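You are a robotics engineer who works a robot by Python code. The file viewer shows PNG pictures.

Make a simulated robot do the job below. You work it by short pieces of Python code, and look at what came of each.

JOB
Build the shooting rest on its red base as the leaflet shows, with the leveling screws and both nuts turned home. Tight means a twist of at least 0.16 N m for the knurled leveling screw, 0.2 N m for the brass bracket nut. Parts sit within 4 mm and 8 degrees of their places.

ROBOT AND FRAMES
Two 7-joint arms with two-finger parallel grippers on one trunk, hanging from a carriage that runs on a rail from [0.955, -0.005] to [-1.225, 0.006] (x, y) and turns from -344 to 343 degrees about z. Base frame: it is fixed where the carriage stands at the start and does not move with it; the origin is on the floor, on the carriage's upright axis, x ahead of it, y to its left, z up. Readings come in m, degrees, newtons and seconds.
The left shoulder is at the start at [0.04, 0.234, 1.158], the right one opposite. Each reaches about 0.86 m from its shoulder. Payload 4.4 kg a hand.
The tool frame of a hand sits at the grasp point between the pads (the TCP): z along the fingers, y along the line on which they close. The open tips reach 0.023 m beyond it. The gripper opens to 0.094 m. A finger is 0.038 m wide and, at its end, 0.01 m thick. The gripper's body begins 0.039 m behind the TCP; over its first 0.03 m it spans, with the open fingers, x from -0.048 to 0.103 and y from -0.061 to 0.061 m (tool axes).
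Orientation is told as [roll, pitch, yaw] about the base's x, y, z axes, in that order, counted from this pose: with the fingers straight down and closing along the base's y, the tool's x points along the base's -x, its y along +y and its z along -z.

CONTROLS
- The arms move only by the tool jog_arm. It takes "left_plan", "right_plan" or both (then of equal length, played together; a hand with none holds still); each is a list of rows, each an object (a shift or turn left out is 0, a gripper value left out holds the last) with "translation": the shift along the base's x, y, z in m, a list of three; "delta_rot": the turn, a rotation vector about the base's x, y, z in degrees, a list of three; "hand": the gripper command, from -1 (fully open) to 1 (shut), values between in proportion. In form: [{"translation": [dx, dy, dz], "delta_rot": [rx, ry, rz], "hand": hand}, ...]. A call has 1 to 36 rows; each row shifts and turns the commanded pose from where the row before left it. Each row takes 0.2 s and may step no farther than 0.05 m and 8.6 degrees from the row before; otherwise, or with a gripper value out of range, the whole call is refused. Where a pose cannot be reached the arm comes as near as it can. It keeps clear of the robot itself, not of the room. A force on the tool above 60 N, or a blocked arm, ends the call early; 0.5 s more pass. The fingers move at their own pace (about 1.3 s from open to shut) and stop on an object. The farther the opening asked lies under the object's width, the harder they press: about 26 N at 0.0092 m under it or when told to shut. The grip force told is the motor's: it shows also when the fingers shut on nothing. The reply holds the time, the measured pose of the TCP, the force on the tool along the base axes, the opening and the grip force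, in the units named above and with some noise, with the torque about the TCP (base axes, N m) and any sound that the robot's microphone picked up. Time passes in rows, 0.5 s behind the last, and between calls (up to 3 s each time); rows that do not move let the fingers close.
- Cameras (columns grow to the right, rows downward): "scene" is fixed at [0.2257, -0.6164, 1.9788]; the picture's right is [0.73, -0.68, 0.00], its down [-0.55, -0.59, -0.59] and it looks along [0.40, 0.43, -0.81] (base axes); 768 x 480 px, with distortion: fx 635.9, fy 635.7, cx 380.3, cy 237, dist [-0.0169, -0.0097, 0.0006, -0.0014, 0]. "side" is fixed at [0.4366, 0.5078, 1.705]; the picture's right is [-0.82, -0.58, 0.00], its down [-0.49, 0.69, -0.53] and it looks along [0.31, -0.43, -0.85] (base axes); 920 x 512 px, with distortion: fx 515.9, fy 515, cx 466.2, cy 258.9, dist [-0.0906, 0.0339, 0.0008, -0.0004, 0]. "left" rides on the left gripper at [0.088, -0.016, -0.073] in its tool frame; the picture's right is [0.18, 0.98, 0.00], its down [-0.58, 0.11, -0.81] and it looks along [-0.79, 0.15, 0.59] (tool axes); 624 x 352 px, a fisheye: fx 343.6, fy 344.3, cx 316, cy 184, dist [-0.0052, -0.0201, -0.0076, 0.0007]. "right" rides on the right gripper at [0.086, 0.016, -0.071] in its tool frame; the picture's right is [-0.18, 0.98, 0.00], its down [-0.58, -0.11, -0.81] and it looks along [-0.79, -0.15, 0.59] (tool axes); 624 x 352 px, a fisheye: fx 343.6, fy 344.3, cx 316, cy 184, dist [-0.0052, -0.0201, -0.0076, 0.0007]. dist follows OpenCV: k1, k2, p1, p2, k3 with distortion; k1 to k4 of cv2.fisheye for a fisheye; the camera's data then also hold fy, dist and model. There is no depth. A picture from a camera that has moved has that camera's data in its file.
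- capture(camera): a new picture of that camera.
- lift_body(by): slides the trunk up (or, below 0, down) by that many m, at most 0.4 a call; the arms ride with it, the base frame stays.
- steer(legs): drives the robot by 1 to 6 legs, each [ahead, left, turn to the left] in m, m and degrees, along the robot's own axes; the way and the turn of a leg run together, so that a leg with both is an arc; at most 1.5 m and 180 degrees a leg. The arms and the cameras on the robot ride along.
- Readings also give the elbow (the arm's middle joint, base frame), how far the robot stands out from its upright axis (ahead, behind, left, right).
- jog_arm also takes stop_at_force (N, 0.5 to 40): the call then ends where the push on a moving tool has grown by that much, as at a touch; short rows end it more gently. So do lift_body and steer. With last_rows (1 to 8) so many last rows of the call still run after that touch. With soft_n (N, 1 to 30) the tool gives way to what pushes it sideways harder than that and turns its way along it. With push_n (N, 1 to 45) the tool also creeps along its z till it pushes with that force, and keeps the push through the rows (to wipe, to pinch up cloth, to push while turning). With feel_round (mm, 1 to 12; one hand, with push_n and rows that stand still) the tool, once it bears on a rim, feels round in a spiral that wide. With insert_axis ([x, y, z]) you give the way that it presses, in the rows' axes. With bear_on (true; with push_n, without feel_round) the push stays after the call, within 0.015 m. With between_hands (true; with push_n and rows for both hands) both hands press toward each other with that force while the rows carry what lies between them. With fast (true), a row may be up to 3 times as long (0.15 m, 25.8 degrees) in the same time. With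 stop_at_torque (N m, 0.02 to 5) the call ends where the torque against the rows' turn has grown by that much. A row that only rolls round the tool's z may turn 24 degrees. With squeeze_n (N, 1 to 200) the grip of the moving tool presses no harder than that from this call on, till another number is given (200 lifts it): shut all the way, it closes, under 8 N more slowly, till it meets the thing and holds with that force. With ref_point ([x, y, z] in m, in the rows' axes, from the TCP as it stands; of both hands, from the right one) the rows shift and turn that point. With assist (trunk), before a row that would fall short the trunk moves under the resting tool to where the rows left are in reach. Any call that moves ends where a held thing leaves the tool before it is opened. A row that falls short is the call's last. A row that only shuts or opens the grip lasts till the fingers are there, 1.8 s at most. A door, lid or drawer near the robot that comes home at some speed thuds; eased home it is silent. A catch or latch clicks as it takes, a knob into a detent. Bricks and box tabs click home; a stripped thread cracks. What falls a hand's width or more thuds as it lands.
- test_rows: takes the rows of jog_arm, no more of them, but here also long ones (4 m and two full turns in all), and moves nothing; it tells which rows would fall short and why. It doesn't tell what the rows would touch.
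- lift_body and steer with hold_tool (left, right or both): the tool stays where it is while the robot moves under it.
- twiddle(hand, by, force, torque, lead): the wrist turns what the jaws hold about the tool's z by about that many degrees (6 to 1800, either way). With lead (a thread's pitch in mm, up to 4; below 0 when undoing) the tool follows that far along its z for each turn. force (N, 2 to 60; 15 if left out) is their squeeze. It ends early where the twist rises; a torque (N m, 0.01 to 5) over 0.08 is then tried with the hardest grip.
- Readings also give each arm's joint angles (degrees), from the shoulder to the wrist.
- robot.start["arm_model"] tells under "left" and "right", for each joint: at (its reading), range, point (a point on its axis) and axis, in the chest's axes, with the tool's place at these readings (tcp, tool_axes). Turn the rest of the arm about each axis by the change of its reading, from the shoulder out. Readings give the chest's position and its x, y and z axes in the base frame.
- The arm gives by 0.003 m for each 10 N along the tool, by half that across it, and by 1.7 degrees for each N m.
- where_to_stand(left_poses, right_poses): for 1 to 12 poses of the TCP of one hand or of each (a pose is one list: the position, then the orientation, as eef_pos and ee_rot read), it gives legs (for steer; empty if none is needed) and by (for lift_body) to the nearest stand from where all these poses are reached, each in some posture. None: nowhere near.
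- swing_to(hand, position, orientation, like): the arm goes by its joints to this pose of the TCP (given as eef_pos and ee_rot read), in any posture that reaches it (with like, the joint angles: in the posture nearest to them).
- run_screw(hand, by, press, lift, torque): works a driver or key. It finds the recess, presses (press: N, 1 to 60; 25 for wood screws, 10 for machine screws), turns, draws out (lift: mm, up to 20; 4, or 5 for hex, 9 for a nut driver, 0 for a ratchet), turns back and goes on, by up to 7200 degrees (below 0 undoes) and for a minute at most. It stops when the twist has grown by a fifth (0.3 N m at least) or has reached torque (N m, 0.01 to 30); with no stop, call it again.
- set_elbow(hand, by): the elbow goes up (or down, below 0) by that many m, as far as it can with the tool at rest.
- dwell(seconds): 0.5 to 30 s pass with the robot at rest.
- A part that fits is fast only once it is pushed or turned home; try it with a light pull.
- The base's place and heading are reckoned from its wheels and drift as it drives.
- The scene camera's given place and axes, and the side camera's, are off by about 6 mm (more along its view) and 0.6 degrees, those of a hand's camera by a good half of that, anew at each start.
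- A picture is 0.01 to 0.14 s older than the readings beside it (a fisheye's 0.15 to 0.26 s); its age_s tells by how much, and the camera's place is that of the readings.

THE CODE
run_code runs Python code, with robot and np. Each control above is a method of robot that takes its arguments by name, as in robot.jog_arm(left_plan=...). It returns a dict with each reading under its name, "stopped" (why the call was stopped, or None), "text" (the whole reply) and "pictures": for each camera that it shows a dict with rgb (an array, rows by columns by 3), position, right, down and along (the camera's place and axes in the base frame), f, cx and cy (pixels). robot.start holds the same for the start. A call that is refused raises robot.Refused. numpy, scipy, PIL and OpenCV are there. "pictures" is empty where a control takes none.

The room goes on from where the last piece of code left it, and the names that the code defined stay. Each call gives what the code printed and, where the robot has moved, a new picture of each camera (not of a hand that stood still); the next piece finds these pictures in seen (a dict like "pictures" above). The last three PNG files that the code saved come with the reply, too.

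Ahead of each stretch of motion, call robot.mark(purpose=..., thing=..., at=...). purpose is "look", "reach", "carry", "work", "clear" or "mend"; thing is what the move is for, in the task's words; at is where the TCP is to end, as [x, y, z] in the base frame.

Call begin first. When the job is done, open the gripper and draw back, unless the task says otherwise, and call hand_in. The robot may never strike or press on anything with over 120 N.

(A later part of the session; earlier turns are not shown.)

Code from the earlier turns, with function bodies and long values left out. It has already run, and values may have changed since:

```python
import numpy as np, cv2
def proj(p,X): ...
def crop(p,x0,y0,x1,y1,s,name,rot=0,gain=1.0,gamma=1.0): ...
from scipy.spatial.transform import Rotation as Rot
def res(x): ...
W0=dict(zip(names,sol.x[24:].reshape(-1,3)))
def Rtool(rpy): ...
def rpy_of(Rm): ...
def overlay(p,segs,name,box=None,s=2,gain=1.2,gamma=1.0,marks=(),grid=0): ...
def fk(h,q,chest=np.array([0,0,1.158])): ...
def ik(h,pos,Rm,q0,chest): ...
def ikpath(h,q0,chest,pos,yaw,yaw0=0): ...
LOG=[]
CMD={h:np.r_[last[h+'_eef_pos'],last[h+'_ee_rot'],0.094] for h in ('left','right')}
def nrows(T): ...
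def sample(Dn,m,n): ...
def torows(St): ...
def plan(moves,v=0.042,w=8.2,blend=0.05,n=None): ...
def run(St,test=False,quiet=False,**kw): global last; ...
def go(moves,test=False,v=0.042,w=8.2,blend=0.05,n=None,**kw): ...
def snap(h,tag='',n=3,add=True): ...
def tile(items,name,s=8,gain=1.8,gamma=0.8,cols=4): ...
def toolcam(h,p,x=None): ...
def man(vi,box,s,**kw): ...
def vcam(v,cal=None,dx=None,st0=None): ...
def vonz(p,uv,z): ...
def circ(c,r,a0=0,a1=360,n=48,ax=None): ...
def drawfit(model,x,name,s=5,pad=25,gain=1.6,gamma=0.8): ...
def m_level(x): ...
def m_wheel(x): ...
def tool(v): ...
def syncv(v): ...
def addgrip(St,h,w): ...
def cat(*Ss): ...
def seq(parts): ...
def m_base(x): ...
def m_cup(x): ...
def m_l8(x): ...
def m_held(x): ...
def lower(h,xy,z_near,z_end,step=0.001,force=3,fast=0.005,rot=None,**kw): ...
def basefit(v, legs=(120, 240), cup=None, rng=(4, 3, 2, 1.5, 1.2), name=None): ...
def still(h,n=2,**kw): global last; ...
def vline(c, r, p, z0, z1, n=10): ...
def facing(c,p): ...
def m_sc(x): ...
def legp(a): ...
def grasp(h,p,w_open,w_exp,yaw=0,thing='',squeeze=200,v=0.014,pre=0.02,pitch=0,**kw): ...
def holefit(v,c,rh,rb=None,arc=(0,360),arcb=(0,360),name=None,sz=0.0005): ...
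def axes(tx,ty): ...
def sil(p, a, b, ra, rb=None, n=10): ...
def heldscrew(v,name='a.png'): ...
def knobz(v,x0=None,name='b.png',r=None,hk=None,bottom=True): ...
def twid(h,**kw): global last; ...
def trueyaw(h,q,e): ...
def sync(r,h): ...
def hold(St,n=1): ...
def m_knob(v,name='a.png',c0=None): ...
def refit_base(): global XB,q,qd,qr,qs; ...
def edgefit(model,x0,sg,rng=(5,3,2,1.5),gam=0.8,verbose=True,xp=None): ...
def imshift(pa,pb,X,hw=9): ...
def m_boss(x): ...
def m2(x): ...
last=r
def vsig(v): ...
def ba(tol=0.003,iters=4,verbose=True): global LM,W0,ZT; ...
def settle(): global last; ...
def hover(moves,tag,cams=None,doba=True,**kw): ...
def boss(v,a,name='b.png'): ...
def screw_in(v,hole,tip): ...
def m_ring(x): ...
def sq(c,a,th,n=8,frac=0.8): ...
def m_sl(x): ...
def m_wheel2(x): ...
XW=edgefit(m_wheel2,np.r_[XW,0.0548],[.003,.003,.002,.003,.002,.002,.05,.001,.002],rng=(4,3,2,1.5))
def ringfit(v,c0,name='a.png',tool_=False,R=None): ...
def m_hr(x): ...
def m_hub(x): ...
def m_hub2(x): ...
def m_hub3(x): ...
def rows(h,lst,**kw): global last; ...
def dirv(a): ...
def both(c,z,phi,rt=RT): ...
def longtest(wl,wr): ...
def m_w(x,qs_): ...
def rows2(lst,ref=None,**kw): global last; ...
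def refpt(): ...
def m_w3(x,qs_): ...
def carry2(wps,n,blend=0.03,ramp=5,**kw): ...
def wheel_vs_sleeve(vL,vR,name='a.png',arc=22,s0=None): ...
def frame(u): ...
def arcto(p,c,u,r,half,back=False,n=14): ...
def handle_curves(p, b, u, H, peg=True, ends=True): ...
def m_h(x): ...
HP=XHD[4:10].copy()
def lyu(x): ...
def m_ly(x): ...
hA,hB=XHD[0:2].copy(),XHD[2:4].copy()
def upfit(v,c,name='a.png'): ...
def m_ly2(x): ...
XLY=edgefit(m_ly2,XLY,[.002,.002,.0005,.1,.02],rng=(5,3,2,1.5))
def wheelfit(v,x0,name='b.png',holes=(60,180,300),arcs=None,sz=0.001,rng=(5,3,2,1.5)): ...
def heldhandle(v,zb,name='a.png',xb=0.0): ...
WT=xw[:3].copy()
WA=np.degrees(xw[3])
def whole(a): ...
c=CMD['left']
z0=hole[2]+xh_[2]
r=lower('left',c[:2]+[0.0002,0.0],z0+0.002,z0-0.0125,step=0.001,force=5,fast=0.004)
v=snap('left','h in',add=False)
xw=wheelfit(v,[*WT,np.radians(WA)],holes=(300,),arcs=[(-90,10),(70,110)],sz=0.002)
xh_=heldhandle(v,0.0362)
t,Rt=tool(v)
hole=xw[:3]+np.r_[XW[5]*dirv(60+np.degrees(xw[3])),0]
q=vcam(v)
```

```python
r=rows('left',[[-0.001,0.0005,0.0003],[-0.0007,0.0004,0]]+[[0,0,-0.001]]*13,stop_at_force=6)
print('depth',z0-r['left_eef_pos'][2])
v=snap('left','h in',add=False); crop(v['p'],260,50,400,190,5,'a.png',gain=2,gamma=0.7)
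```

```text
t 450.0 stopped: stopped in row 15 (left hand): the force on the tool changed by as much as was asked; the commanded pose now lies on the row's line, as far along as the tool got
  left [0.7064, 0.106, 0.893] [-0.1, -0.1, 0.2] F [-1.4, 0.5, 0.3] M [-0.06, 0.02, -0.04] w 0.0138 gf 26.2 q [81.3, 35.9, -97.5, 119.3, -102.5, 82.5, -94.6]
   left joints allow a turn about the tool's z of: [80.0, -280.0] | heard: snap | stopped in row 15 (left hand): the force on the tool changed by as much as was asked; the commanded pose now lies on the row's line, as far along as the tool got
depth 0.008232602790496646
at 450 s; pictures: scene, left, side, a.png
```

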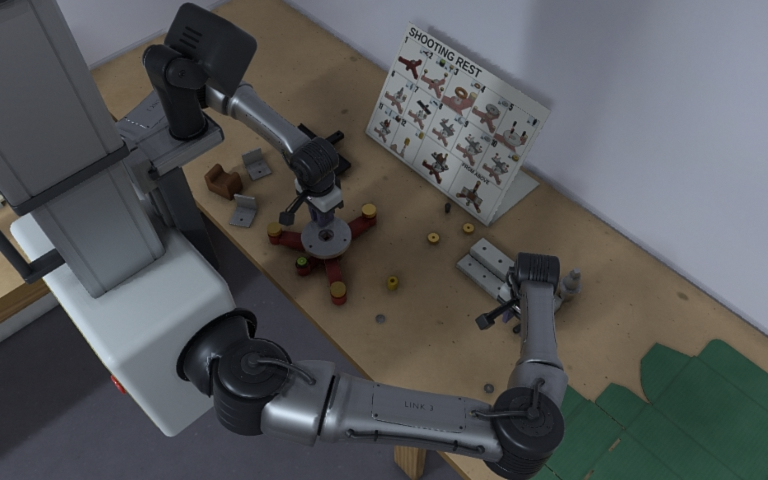

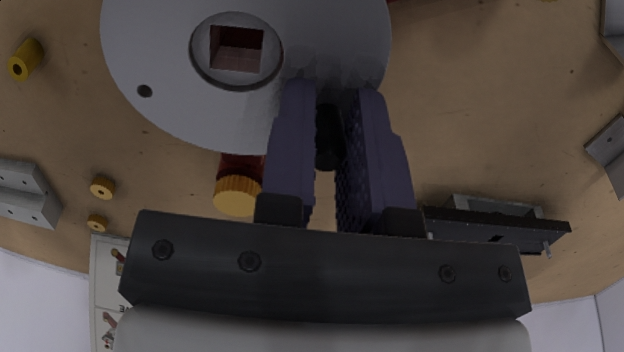

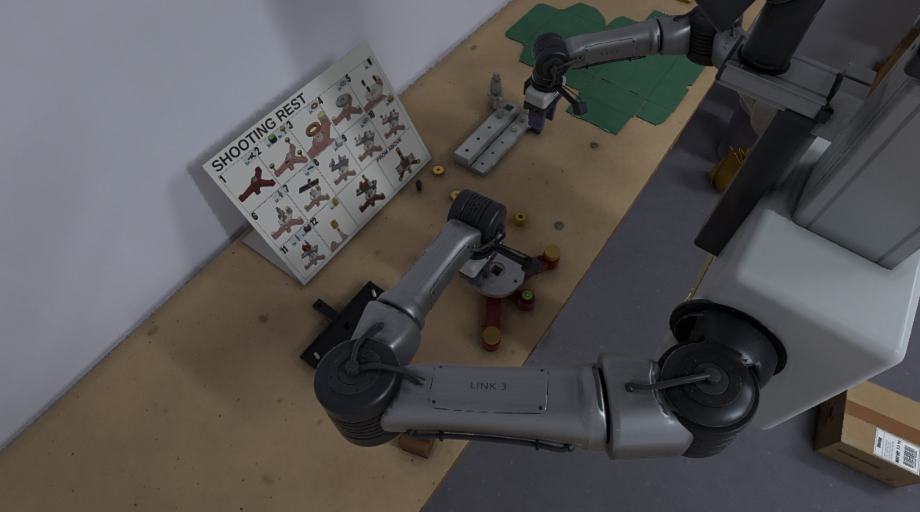

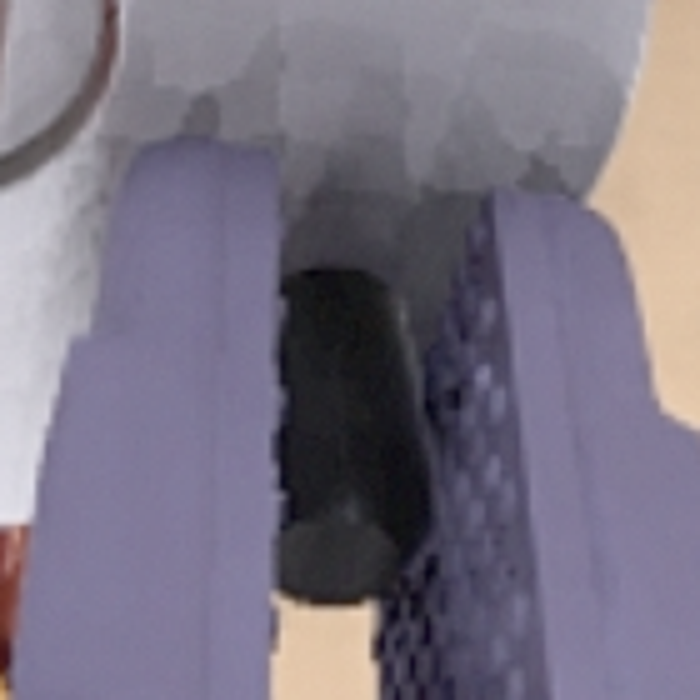

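```python
print([ (i,[l for l in r_['text'].split('\n') if 'heard' in l]) for i,r_ in enumerate(LOG) if 'heard' in r_['text']])
robot.mark(purpose='clear',thing='wheel handle',at=[0.705,0.106,0.93])
r=run(seq([('grip','left',0.032),({'left':[dict(z=0.928,roll=0,pitch=0,yaw=0)]},dict(v=0.03))]),quiet=True)
mv={'left':[dict(p=[0.76,0.075,0.94]),dict(p=[hB[0]-0.001,hB[1]+0.002,0.92]),dict(z=0.875)]}
save=CMD['left'].copy()
St=seq([(mv,dict(blend=0.04)),({'left':[dict(z=0.8355)]},)]); run(St,test=True)
print(ikpath('left',last['left_joint angles'],np.array(last['chest position']),[hB[0],hB[1],0.8355],0))
```

```text
[(56, ['heard: snap'])]
12 rows every row is in reach
(array([  76.18341533,  -15.84245583,  -92.49767666,   14.31625224,  -94.64088067,   77.47390088, -149.04597372]), np.float64(0.0031679865949239315))
at 452 s; pictures: scene, left, side
```

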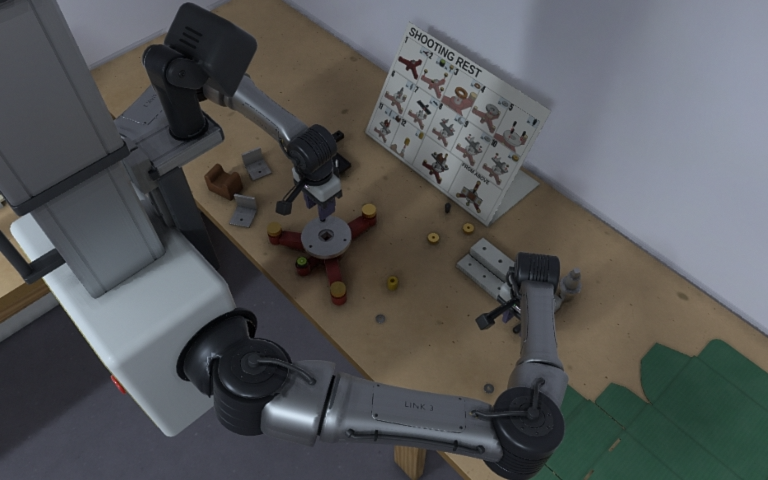

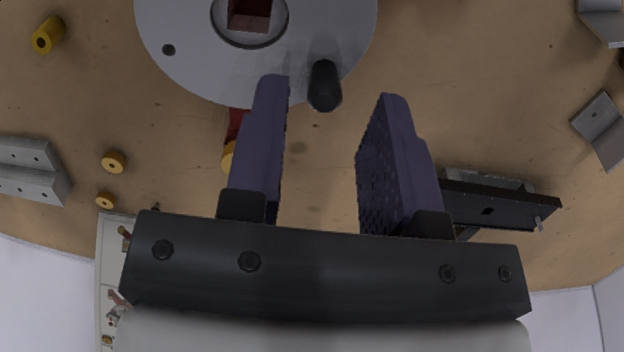

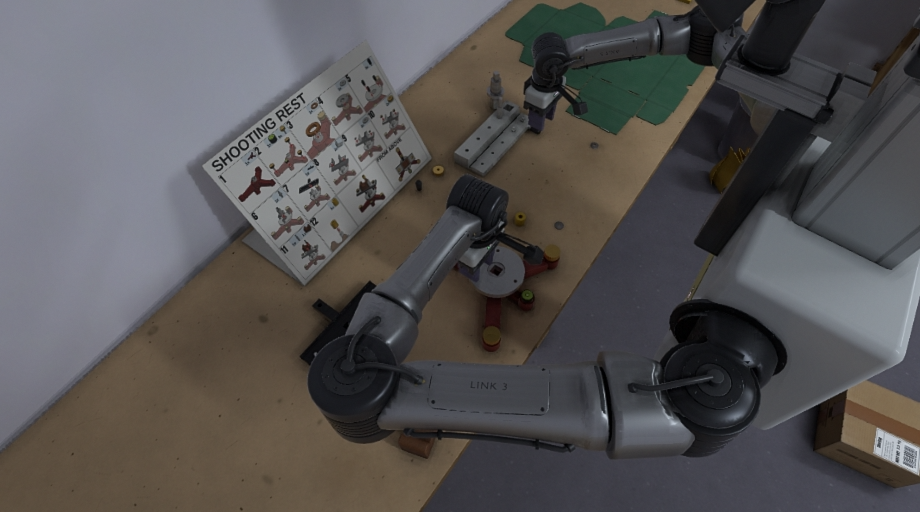

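```python
print(W0['platehole'],W0['studL'],W0['studR'],W0['platepin'])
ph=W0['platehole']; u=lyu(XLY); head=XLY[:3]+u*(HP[2]-HP[0]); print(head)
yawH=np.degrees(XLY[3])-180; gp=np.r_[head[:2]+0.003*dirv(yawH+180),0.8235]
robot.mark(purpose='reach',thing='wheel handle',at=[float(c) for c in gp])
mv={'left':[dict(p=[0.74,0.16,0.945],yaw=22,w=0.086),dict(p=[ph[0],ph[1]+0.033,0.935],yaw=85),dict(z=0.895,yaw=90)],
    'right':[dict(p=[gp[0],gp[1],0.845],yaw=yawH,roll=0,pitch=0,w=0.028),dict(z=gp[2])]}
St=seq([(mv,dict(blend=0.03)),('grip','right',0.0)]); r=run(St,squeeze_n=200)
settle(); vR=snap('right','lying gripped'); vL=snap('left','plate hover'); ba(0.003,iters=2,verbose=False); ba(0.002,iters=3,verbose=2); syncv(vL); syncv(vR)
crop(vR['p'],260,70,390,200,7,'a.png',gain=2.2,gamma=0.7)
```

```text
[0.8512268  0.31178483 0.82840888] [0.85182938 0.38924809 0.84800312] [0.85091479 0.23332246 0.84796548] [0.92152358 0.3108347  0.83246423]
[ 0.83265513 -0.34743482  0.80672341]
t 455.5 stopped: None
  left [0.8501, 0.3457, 0.8953] [0.3, -0.1, 89.9] F [-0.6, -1.0, 0.9] M [0.03, 0.05, 0.05] w 0.0864 gf 0.1 q [80.8, 53.1, -91.9, 89.0, -95.2, 81.0, -53.3]
  right [0.8294, -0.3479, 0.8244] [0.0, 0.3, -0.9] F [0.1, 0.0, -0.2] M [-0.01, 0.01, 0.0] w 0.0133 gf 25.6 q [72.4, 52.3, -91.0, 88.8, -100.5, 75.2, -141.5]
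   left joints allow a turn about the tool's z of: [120.0, -220.0] | right joints allow a turn about the tool's z of: [320.0, -30.0]
   err left [-1.1  0.9  0.3]
   err right [-0.3 -0.5  0.9]
left [-3.02  0.14 -3.49  0.11 -0.12 -0.44] +- [0.13 0.17 0.22]; right [  0.94  -2.63 -10.03   0.01  -0.35  -0.05] +- [0.11 0.15 0.21]; zt 0.7993 +-0.0002 fa 0.0184 fy 0.0008
37 right lying gripped 11 med 0.13 [-0.15 -0.52 -0.57  0.06 -0.04 -0.02]
38 left plate hover 29 med 0.08 [ 0.15  0.29  1.44 -0.03  0.07  0.04]
tool left [0.8503 0.3436 0.8952] [ 0.47 -0.17 89.92] vs cmd [-0.9 -1.2  0.2] vs read [ 0.2 -2.  -0.1]
tool right [ 0.8296 -0.3473  0.8236] [-0.01  0.28 -0.84] vs cmd [-0.   0.1  0.1] vs read [ 0.2  0.6 -0.9]
at 456 s; pictures: scene, right, left, side, a.png
```

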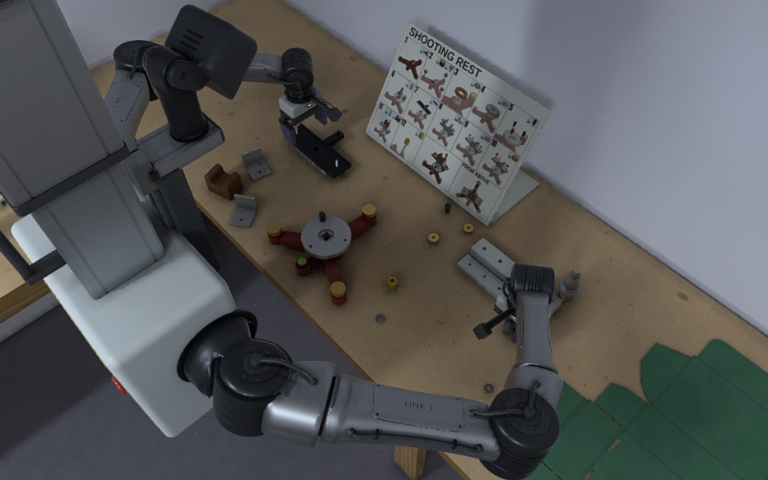

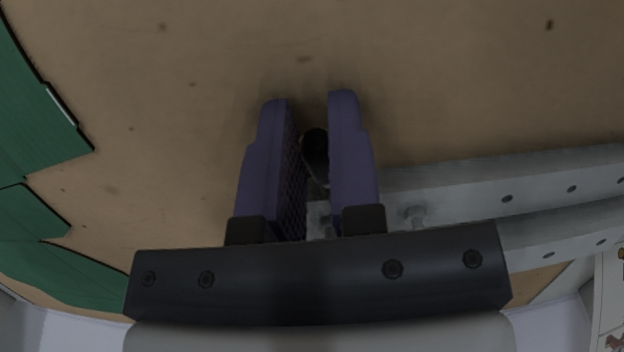

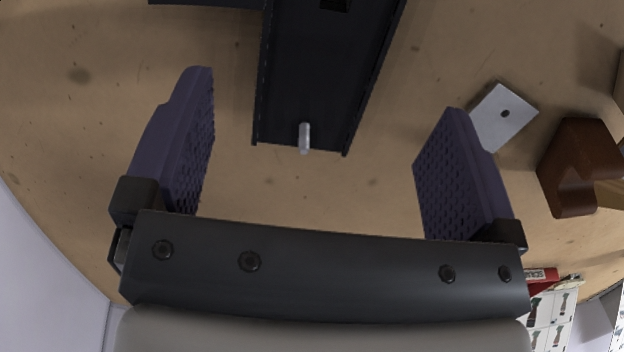

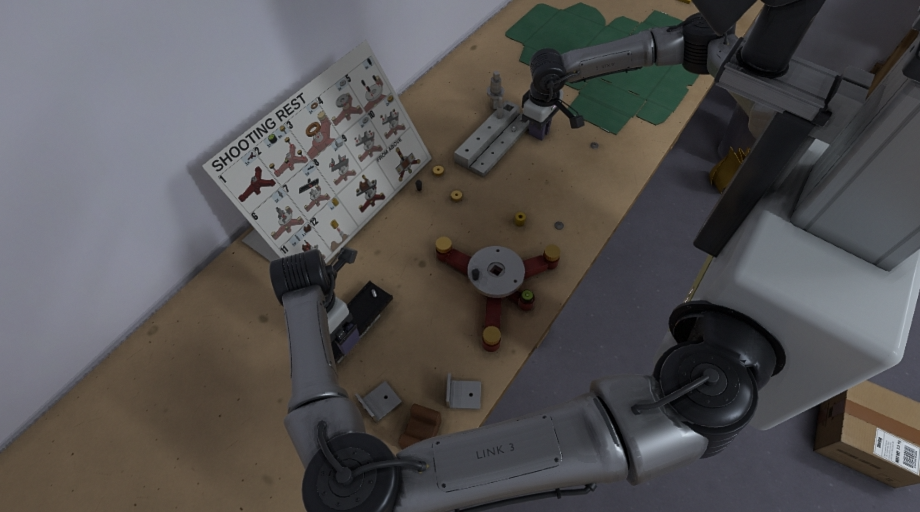

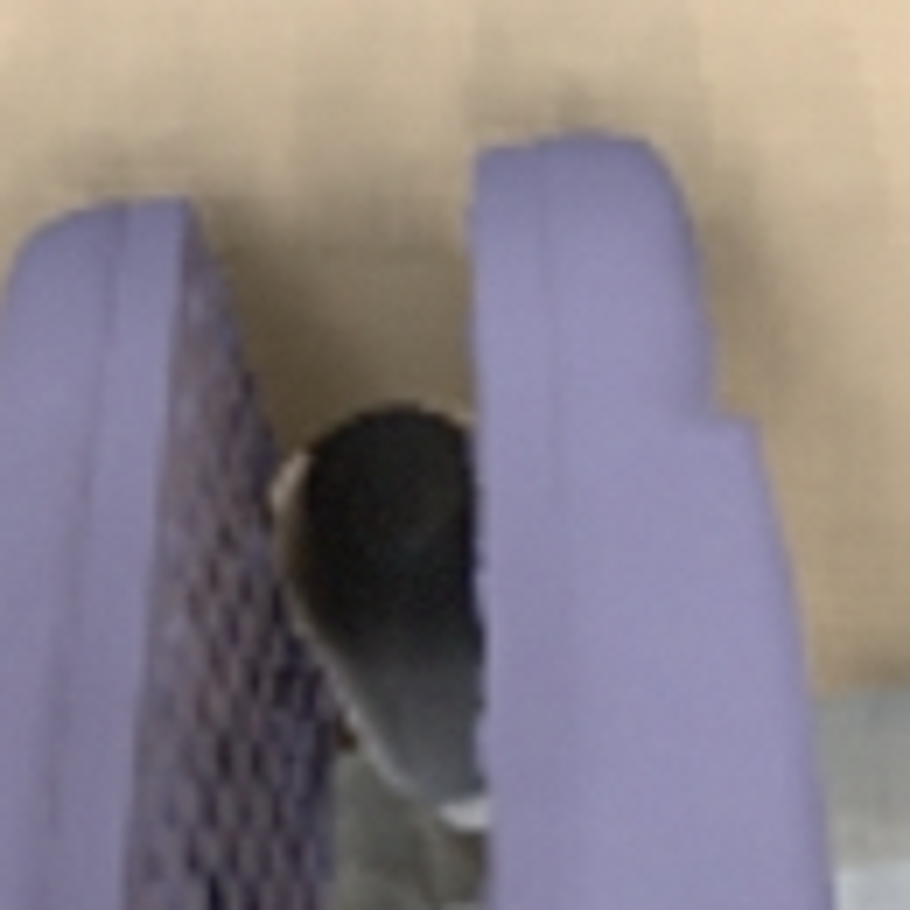

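```python
t,Rt=tool(vR); u0=Rt.T@lyu(XLY); b0=Rt.T@(XLY[:3]-lyu(XLY)*HP[0]-t); print(b0.round(4),u0.round(3))
def heldly(v,x0,sg,name='a.png'):
    qt=toolcam('right',v['p']); Lp,r1,L2,r2,L3,r3=HP
    def geo(x):
        u=np.array([1,x[3],x[4]]); u/=np.linalg.norm(u); return x[:3]-u*L2,u
    def m(x):
        b,u=geo(x); f=lambda s:b+u*s
        s=sil(qt,f(Lp+0.002),f(L2-0.001),r1+(r2-r1)*0.002/(L2-Lp),r2-(r2-r1)*0.001/(L2-Lp),n=14)
        s=[c for c in s if c[1][0][1]<0]
        return s+[arcto(qt,f(Lp),u,r1,40,n=20),arcto(qt,f(L2),u,r2,45,back=True,n=20)]
    x=edgefit(m,x0,sg,rng=(3,2,1.5)); drawfit(m,x,name,s=9,pad=22,gain=2.4,gamma=0.7)
    b,u=geo(x); print('peg',b.round(4),'u',u.round(3)); return x,b,u
xl,bl,ul=heldly(vR,[*(b0+u0*HP[2]),u0[1]/u0[0],u0[2]/u0[0]],[.0005,.0005,.0005,.03,.03])
pitchI=np.degrees(np.arctan2(ul[0],-ul[2])); print(pitchI)
for yawI in (-60,-75):
    RI=Rtool([0,pitchI,yawI]); tp=whole(300)+[0,0,0.008]-RI@bl; print(tp.round(4),(RI@ul).round(3))
    mv={'right':[dict(dp=[-0.004,0,0.03]),dict(p=[0.80,-0.30,0.94],yaw=-18,pitch=8),dict(p=[tp[0]+0.01,tp[1]-0.02,0.945],yaw=yawI,pitch=pitchI),dict(p=tp)]}
    St=plan(mv,blend=0.03); run(St,test=True)
    qj=np.array(last['right_joint angles']); ch=np.array(last['chest position'])
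    for s in St['right'][1:]: qj,e=ik('right',s[:3],Rtool(s[3:6]),qj,ch)
    print(qj.round(0),e,fk('right',qj,ch)[2][[3,5]].round(3))
```

```text
[-0.0313 -0.0002  0.0194] [ 0.996  0.002 -0.09 ]
fit [-0.0028  0.0001  0.017   0.0501 -0.0472] +- [ 0.39  0.19  0.37 15.26 20.23] medres 0.45 n 36
peg [-0.031  -0.0013  0.0184] u [ 0.998  0.05  -0.047]
87.29727571160858
[0.7127 0.0188 0.9048] [0.043 0.025 0.999]
17 rows every row is in reach
[ 52.  28. -73.  91. -35.  61. -92.] 4.562189629568166e-06 [[ 0.603 -0.385  0.946]
 [ 0.794 -0.121  0.912]]
[0.7088 0.0168 0.9048] [0.048 0.013 0.999]
18 rows every row is in reach
[ 47.  33. -71. 100. -40.  43. -88.] 5.233358683960892e-06 [[ 0.574 -0.414  0.933]
 [ 0.751 -0.139  0.912]]
at 456 s; pictures: scene, side, a.png
```

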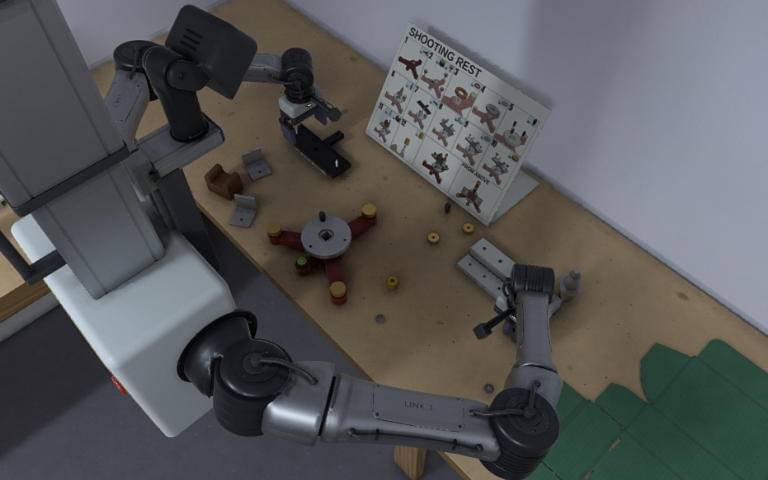

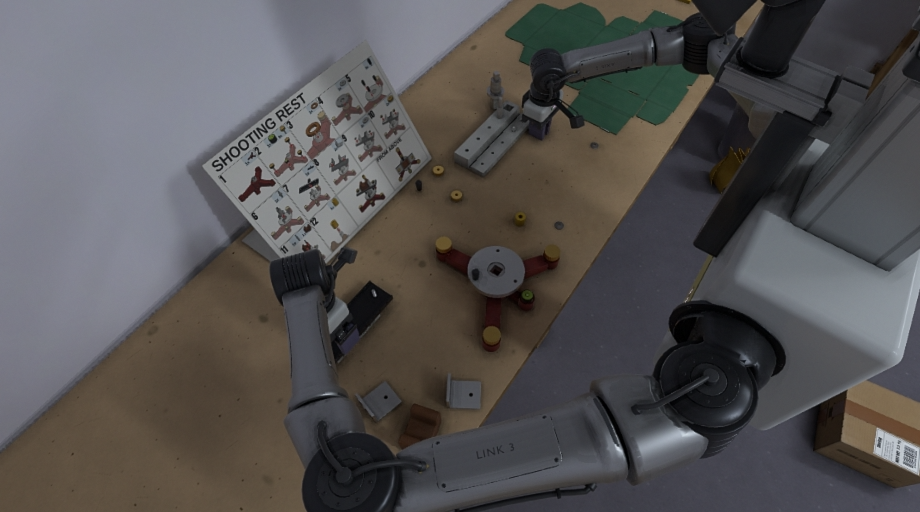

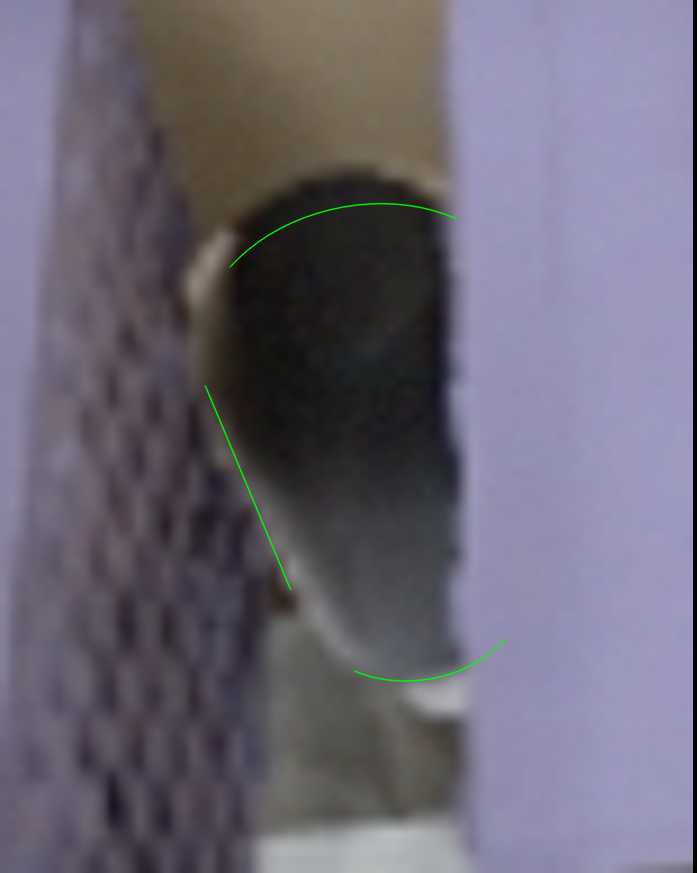

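```python
bl,ul=b0.copy(),u0.copy(); pitchI=np.degrees(np.arctan2(ul[0],-ul[2])); yawI=-62
RI=Rtool([0,pitchI,yawI]); tp=whole(300)+[0,0,0.009]-RI@bl; print(pitchI,tp)
def syncv(v):
    h=v['cam']; t,Rt=tool(v)
    if abs(CMD[h][4])>60:
        c=CMD[h][3:6].copy(); print('rot err',Rot.from_matrix(Rt@Rtool(c).T).as_rotvec(degrees=True).round(2)); e=c
    else:
        e=rpy_of(Rt); e[2]+=360*np.round((CMD[h][5]-e[2])/360)
    print('tool',h,t.round(4),e.round(2),'vs cmd',((t-CMD[h][:3])*1e3).round(1),'vs read',((t-v['rd']['pos'])*1e3).round(1))
    CMD[h][:3]=t; CMD[h][3:6]=e
def sync(r,h):
    CMD[h][:3]=r[h+'_eef_pos']
    if abs(CMD[h][4])>60: return
    e=np.array(r[h+'_ee_rot'],float); e[2]=trueyaw(h,r[h+'_joint angles'],e[2]); CMD[h][3:6]=e
mv={'right':[dict(dp=[-0.005,0,0.04],roll=0,pitch=0),dict(p=[0.80,-0.29,0.945],yaw=-18,pitch=10),dict(p=[tp[0]+0.004,tp[1]-0.008,0.95],yaw=yawI,pitch=pitchI),dict(p=tp)]}
robot.mark(purpose='carry',thing='wheel handle',at=[float(c) for c in tp-[0,0,0.018]])
v=hover(mv,'lying over 300',blend=0.025,w=7.5); print(last['right_elbow'])
crop(v['p'],220,60,440,240,5,'a.png',gain=1.6,gamma=0.7)
```

```text
84.86292987949108 [0.71103354 0.01830134 0.90688776]
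t 460.0 stopped: None
  right [0.7121, 0.0173, 0.9078] [-0.3, 84.7, -62.5] F [-0.1, -0.6, 0.1] M [0.01, 0.0, -0.01] w 0.0133 gf 26.9 q [51.6, 28.4, -73.2, 92.6, -38.3, 58.6, -89.0]
   right joints allow a turn about the tool's z of: [320.0, -100.0]
   err right [ 1.1 -1.   0.9]
left [-3.    0.18 -3.52  0.11 -0.13 -0.43] +- [0.13 0.17 0.21]; right [  0.94  -2.58 -10.06   0.02  -0.36  -0.04] +- [0.11 0.14 0.2 ]; zt 0.7993 +-0.0002 fa 0.0184 fy 0.0008
38 left plate hover 29 med 0.08 [ 0.11  0.32  1.44 -0.03  0.06  0.04]
39 right lying over 300 13 med 0.15 [-0.41  0.51  0.1  -0.01 -0.05  0.04]
rot err [-0.32 -0.08 -0.08]
tool right [0.7109 0.0188 0.9069] [  0.    84.86 -62.  ] vs cmd [-0.1  0.5  0. ] vs read [-1.1  1.7 -1.2]
[0.5972, -0.3922, 0.9508]
at 461 s; pictures: scene, right, side, a.png
```

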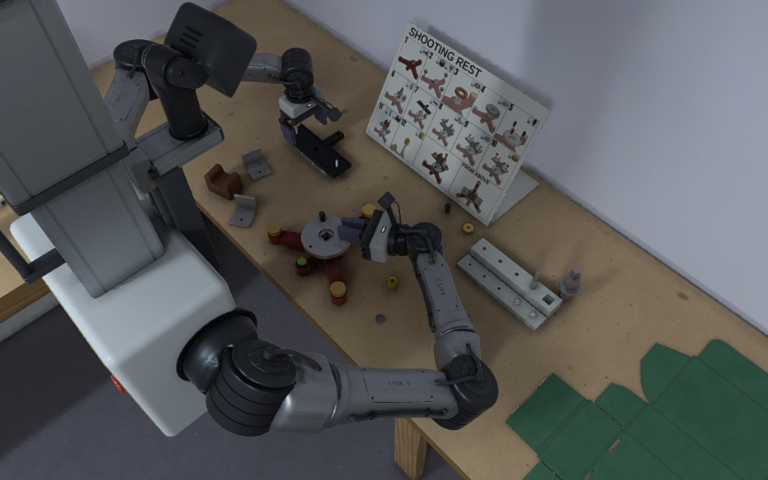

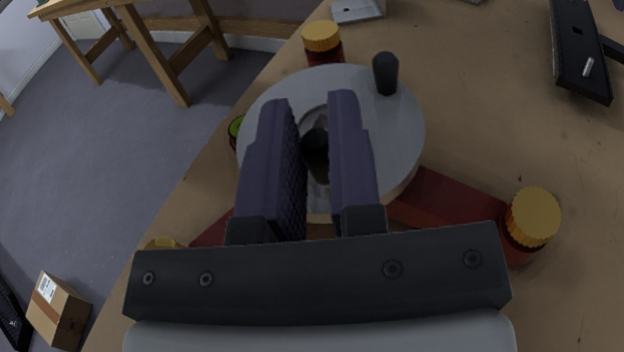

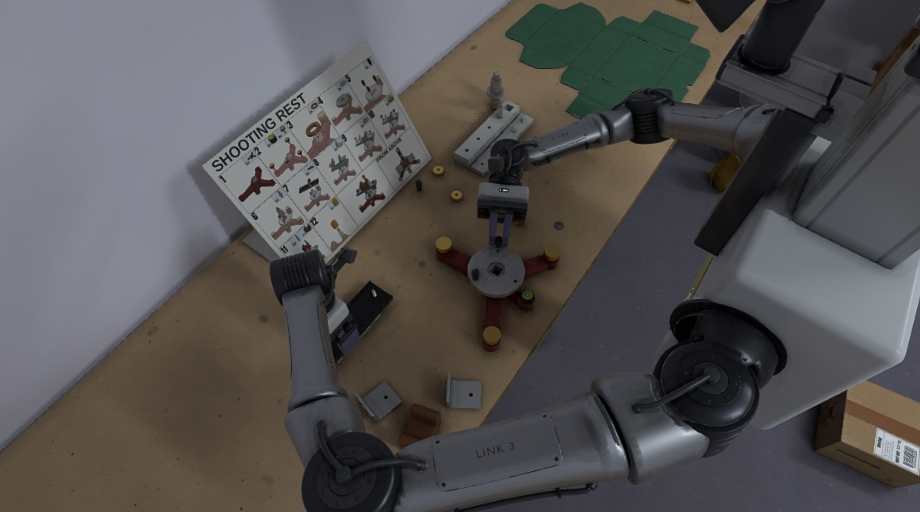

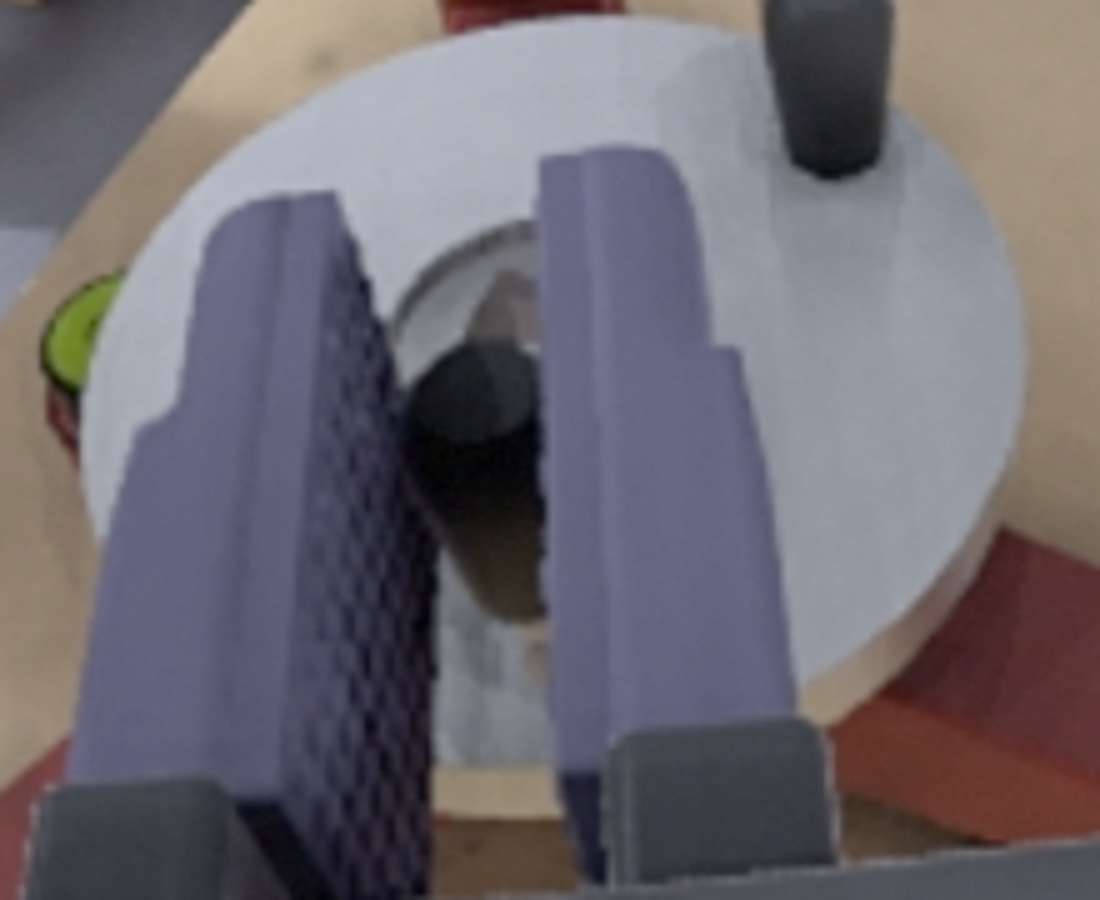

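```python
def heldly(v,x0,sg,name='a.png'):
    qt=toolcam('right',v['p']); Lp,r1,L2,r2,L3,r3=HP
    def geo(x):
        u=np.array([1,x[3],x[4]]); u/=np.linalg.norm(u); return x[:3]-u*L2,u
    def vis(c): return (c[0],c[1][proj(qt,c[1])[:,0]<325.5])
    def m(x):
        b,u=geo(x); f=lambda s:b+u*s
        s=sil(qt,f(Lp+0.001),f(L2-0.006),r1+(r2-r1)*0.001/(L2-Lp),r2-(r2-r1)*0.006/(L2-Lp),n=14)
        s=[c for c in s if c[1][0][1]<0]
        a=arcto(qt,f(Lp),u,r1,80,n=30); top=arcto(qt,f(x[5]),u,x[6],170,back=True,n=50)
        if not hasattr(m,'k'): m.k=[proj(qt,a[1])[:,0]<325.5,proj(qt,top[1])[:,0]<325.5]
        return s+[(qt,a[1][m.k[0]]),(qt,top[1][m.k[1]])]
    x=edgefit(m,x0,sg,rng=(3,2,1.5)); drawfit(m,x,name,s=9,pad=22,gain=2.2,gamma=0.7)
    b,u=geo(x); print('peg',b.round(4),'u',u.round(3)); return x,b,u
xl,bl,ul=heldly(v,[*(b0+u0*HP[2]),u0[1]/u0[0],u0[2]/u0[0],0.0333,0.005],[.0004,.0005,.0004,.04,.04,.0004,.0003])
def wheelfit2(v,x0,name='b.png'):
    q=vcam(v)
    def m(x):
        c=x[:3]; A_=c+np.r_[XW[5]*dirv(60+np.degrees(x[3])),0]
        return [(q,circ(c,XW[3],-35,45,n=50)),(q,circ(c,XW[3],85,215,n=70)),(q,circ(c,XW[3],-68,-58,n=8)),arcto(q,A_,np.array([0,0,1.]),HP[1],75,n=16)]
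    x=edgefit(m,x0,[.002,.002,.001,.04],rng=(4,3,2,1.5)); drawfit(m,x,name,s=4,pad=10); return x
xw=wheelfit2(v,[*WT,np.radians(WA)]); t,Rt=tool(v)
hole=xw[:3]+np.r_[XW[5]*dirv(300+np.degrees(xw[3])),0]; print(np.degrees(xw[3]),hole,((t+Rt@bl-hole)*1e3).round(2),Rt@ul)
q=vcam(v); overlay(q,[circ(hole,0.0032),circ(t+Rt@bl,0.003)],'c.png',box=(305,170,350,210),s=14,gain=1.8,gamma=0.8)
```

```text
fit [-0.0031 -0.0001  0.0168 -0.0086 -0.0607  0.0334  0.0051] +- [ 0.32  0.1   0.29  8.58 14.3   0.32  0.08] medres 0.31 n 66
peg [-0.0313  0.0001  0.0185] u [ 0.998 -0.009 -0.061]
fit [0.6823 0.0703 0.865  0.0021] +- [0.06 0.11 0.1  4.12] medres 0.23 n 144
0.12111240945463746 [0.70392237 0.03305736 0.86502033] [-0.16 -0.53  8.95] [-0.02253381  0.0272907   0.99937353]
at 461 s; pictures: a.png, b.png, c.png
```

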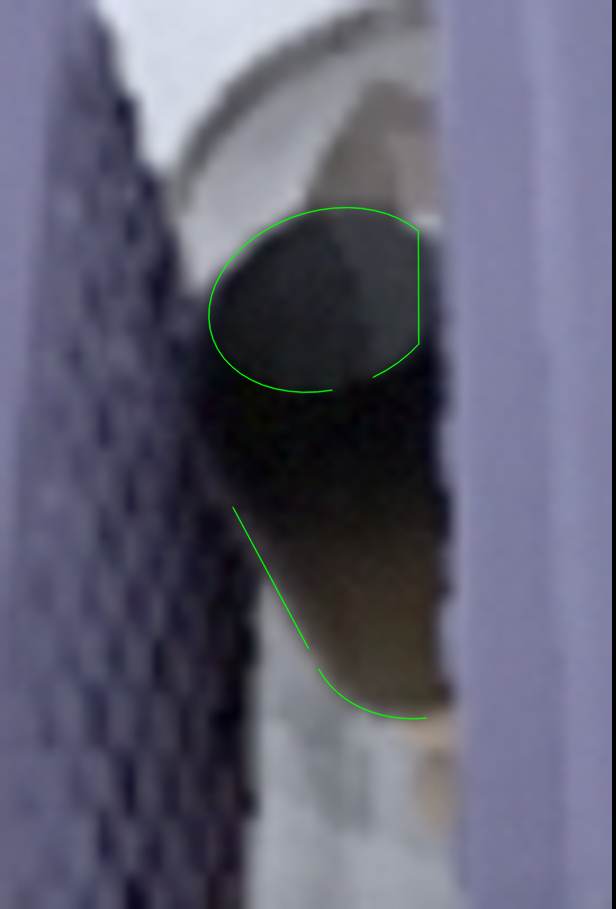

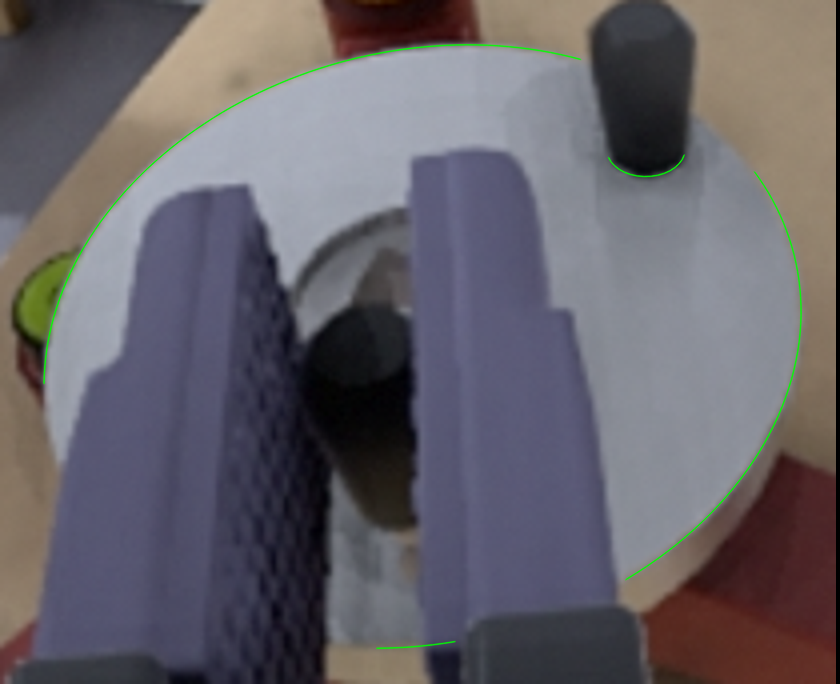

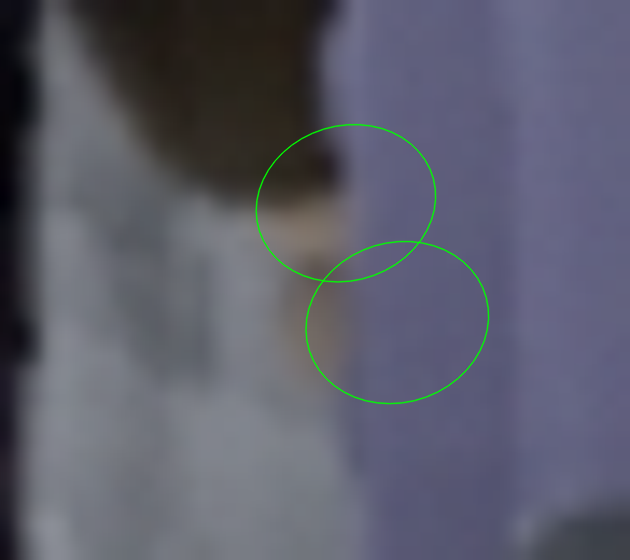

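```python
hole=xw[:3]+np.r_[XW[5]*dirv(299.4),0]
rotI=[0,pitchI+1.2,yawI]; t,Rt=tool(v); Rn=Rtool(rotI)@Rtool(CMD['right'][3:6]).T@Rt
goal=hole-Rn@bl; print(goal,CMD['right'])
r=lower('right',goal[:2],goal[2]+0.002,goal[2]-0.0125,step=0.001,force=4.5,fast=0.0025,rot=rotI)
print('depth',goal[2]-r['right_eef_pos'][2])
settle(); v=snap('right','h in',add=False); crop(v['p'],220,60,440,240,4,'a.png',gain=1.6,gamma=0.7)
```

```text
[0.71092673 0.01848495 0.8976466 ] [  0.71091272   0.01882832   0.9069269    0.          84.86292988 -62.           0.        ]
t 464.4 stopped: stopped in row 17 (right hand): the force on the tool changed by as much as was asked; the commanded pose now lies on the row's line, as far along as the tool got
  right [0.7125, 0.0175, 0.8899] [2.7, 85.7, -59.4] F [0.9, -0.2, 1.6] M [-0.01, -0.08, -0.03] w 0.0133 gf 26.1 q [49.5, 27.6, -72.8, 90.2, -38.1, 60.1, -91.7]
   right joints allow a turn about the tool's z of: [320.0, -90.0] | heard: snap | stopped in row 17 (right hand): the force on the tool changed by as much as was asked; the commanded pose now lies on the row's line, as far along as the tool got
   err right [ 1.6 -1.   4.8]
   synced right
depth 0.00774659530492583
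at 465 s; pictures: scene, right, side, a.png
```

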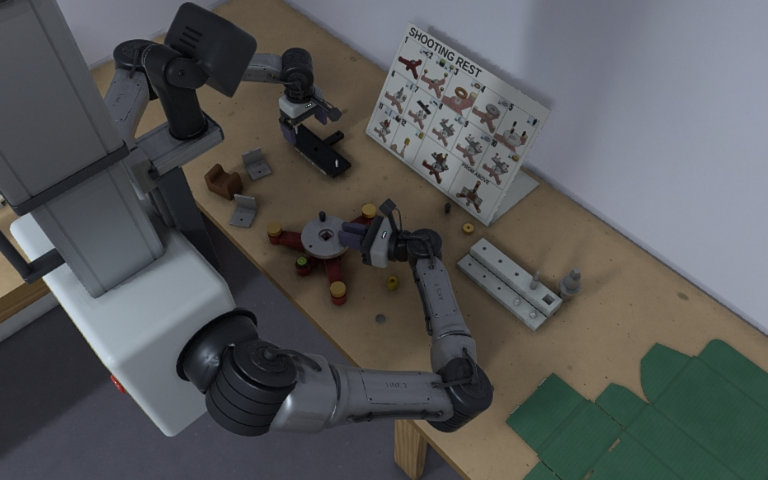

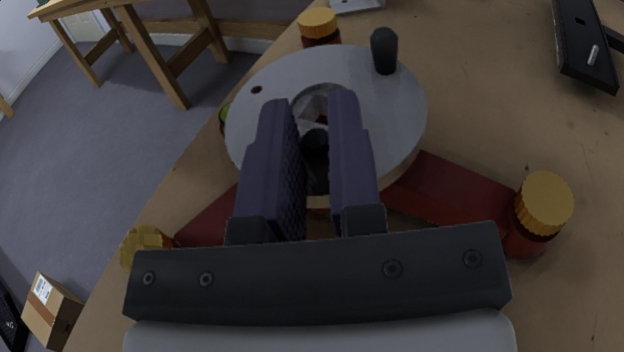

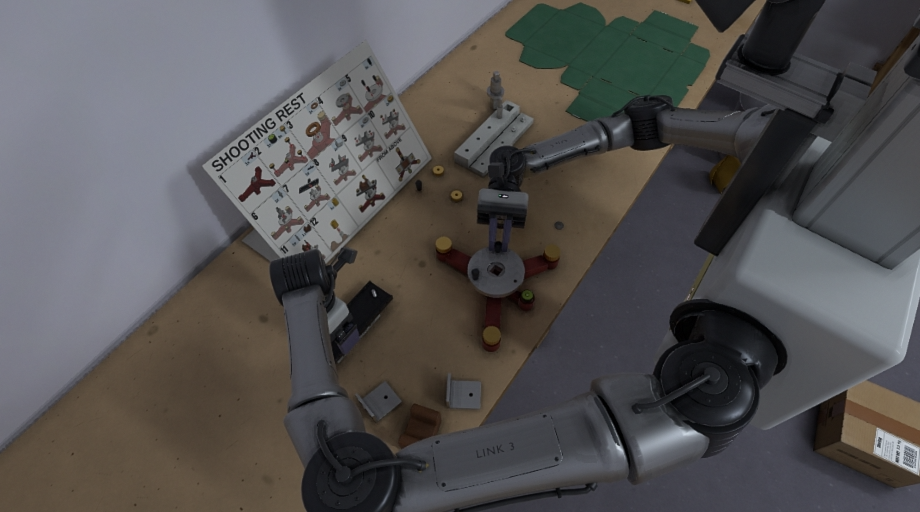

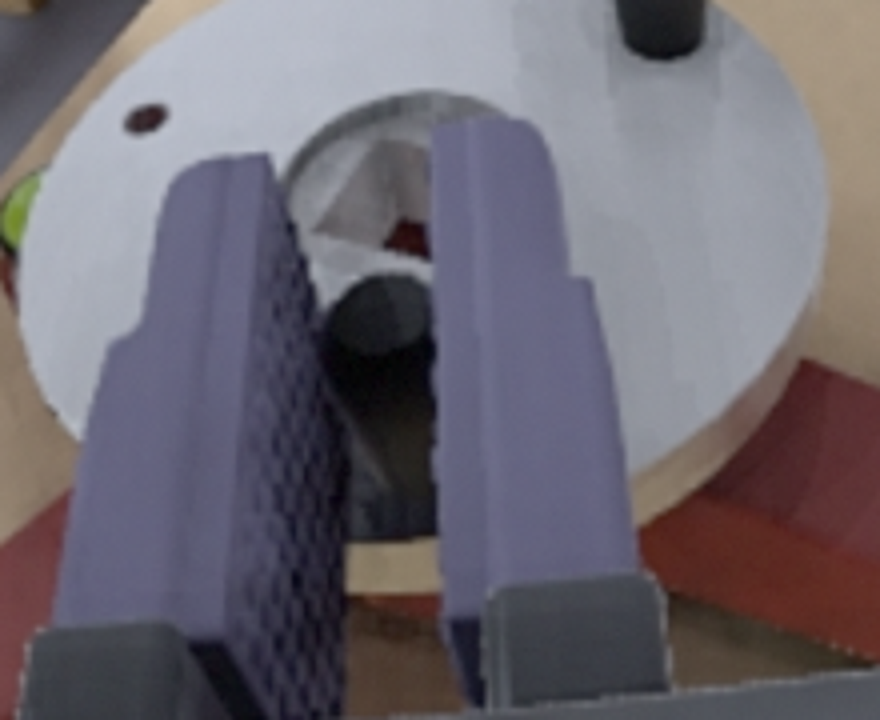

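```python
robot.mark(purpose='clear',thing='wheel handle',at=[0.716,0.01,0.925])
r=run(seq([('grip','right',0.032),({'right':[dict(dp=[0.004,-0.008,0.035])]},dict(v=0.03))]),quiet=True)
mv={'right':[dict(p=[0.75,-0.01,0.96],pitch=68,yaw=-56),dict(p=[hB[0]-0.01,hB[1],0.935],pitch=3,yaw=-31),dict(p=[hB[0],hB[1],0.875],pitch=0,yaw=-30)]}
go(mv,test=True)
robot.mark(purpose='reach',thing='wheel handle',at=[hB[0],hB[1],0.8355])
v=hover(mv,'handle B hover',blend=0.03,w=7.5); print(last['right_elbow'])
hB=upfit(v,hB)
```

```text
14 rows every row is in reach
t 470.4 stopped: None
  right [0.9542, -0.0349, 0.8745] [0.1, -0.3, -30.0] F [-0.4, -0.4, 0.1] M [-0.02, -0.01, 0.03] w 0.0322 gf 0.0 q [83.0, 2.8, -100.1, 45.1, -87.8, 77.6, -107.6]
   right joints allow a turn about the tool's z of: [280.0, -60.0]
   err right [-1.4  1.4 -0.5]
left [-3.01  0.18 -3.51  0.1  -0.13 -0.43] +- [0.13 0.17 0.21]; right [  0.95  -2.57 -10.14   0.02  -0.36  -0.04] +- [0.1  0.14 0.19]; zt 0.7993 +-0.0002 fa 0.0184 fy 0.0008
39 right lying over 300 13 med 0.16 [-0.38  0.51  0.11 -0.01 -0.04  0.04]
40 right handle B hover 9 med 0.19 [-0.27  0.11 -0.85 -0.02 -0.07 -0.04]
tool right [ 0.9538 -0.036   0.8741] [ -0.09  -0.41 -30.14] vs cmd [-1.8  0.3 -0.9] vs read [-0.4 -0.8 -0.4]
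[0.6957, -0.2275, 1.1046]
fit [ 0.9556 -0.037 ] +- [0.07 0.07] medres 0.24 n 56
at 471 s; pictures: scene, right, side, a.png
```

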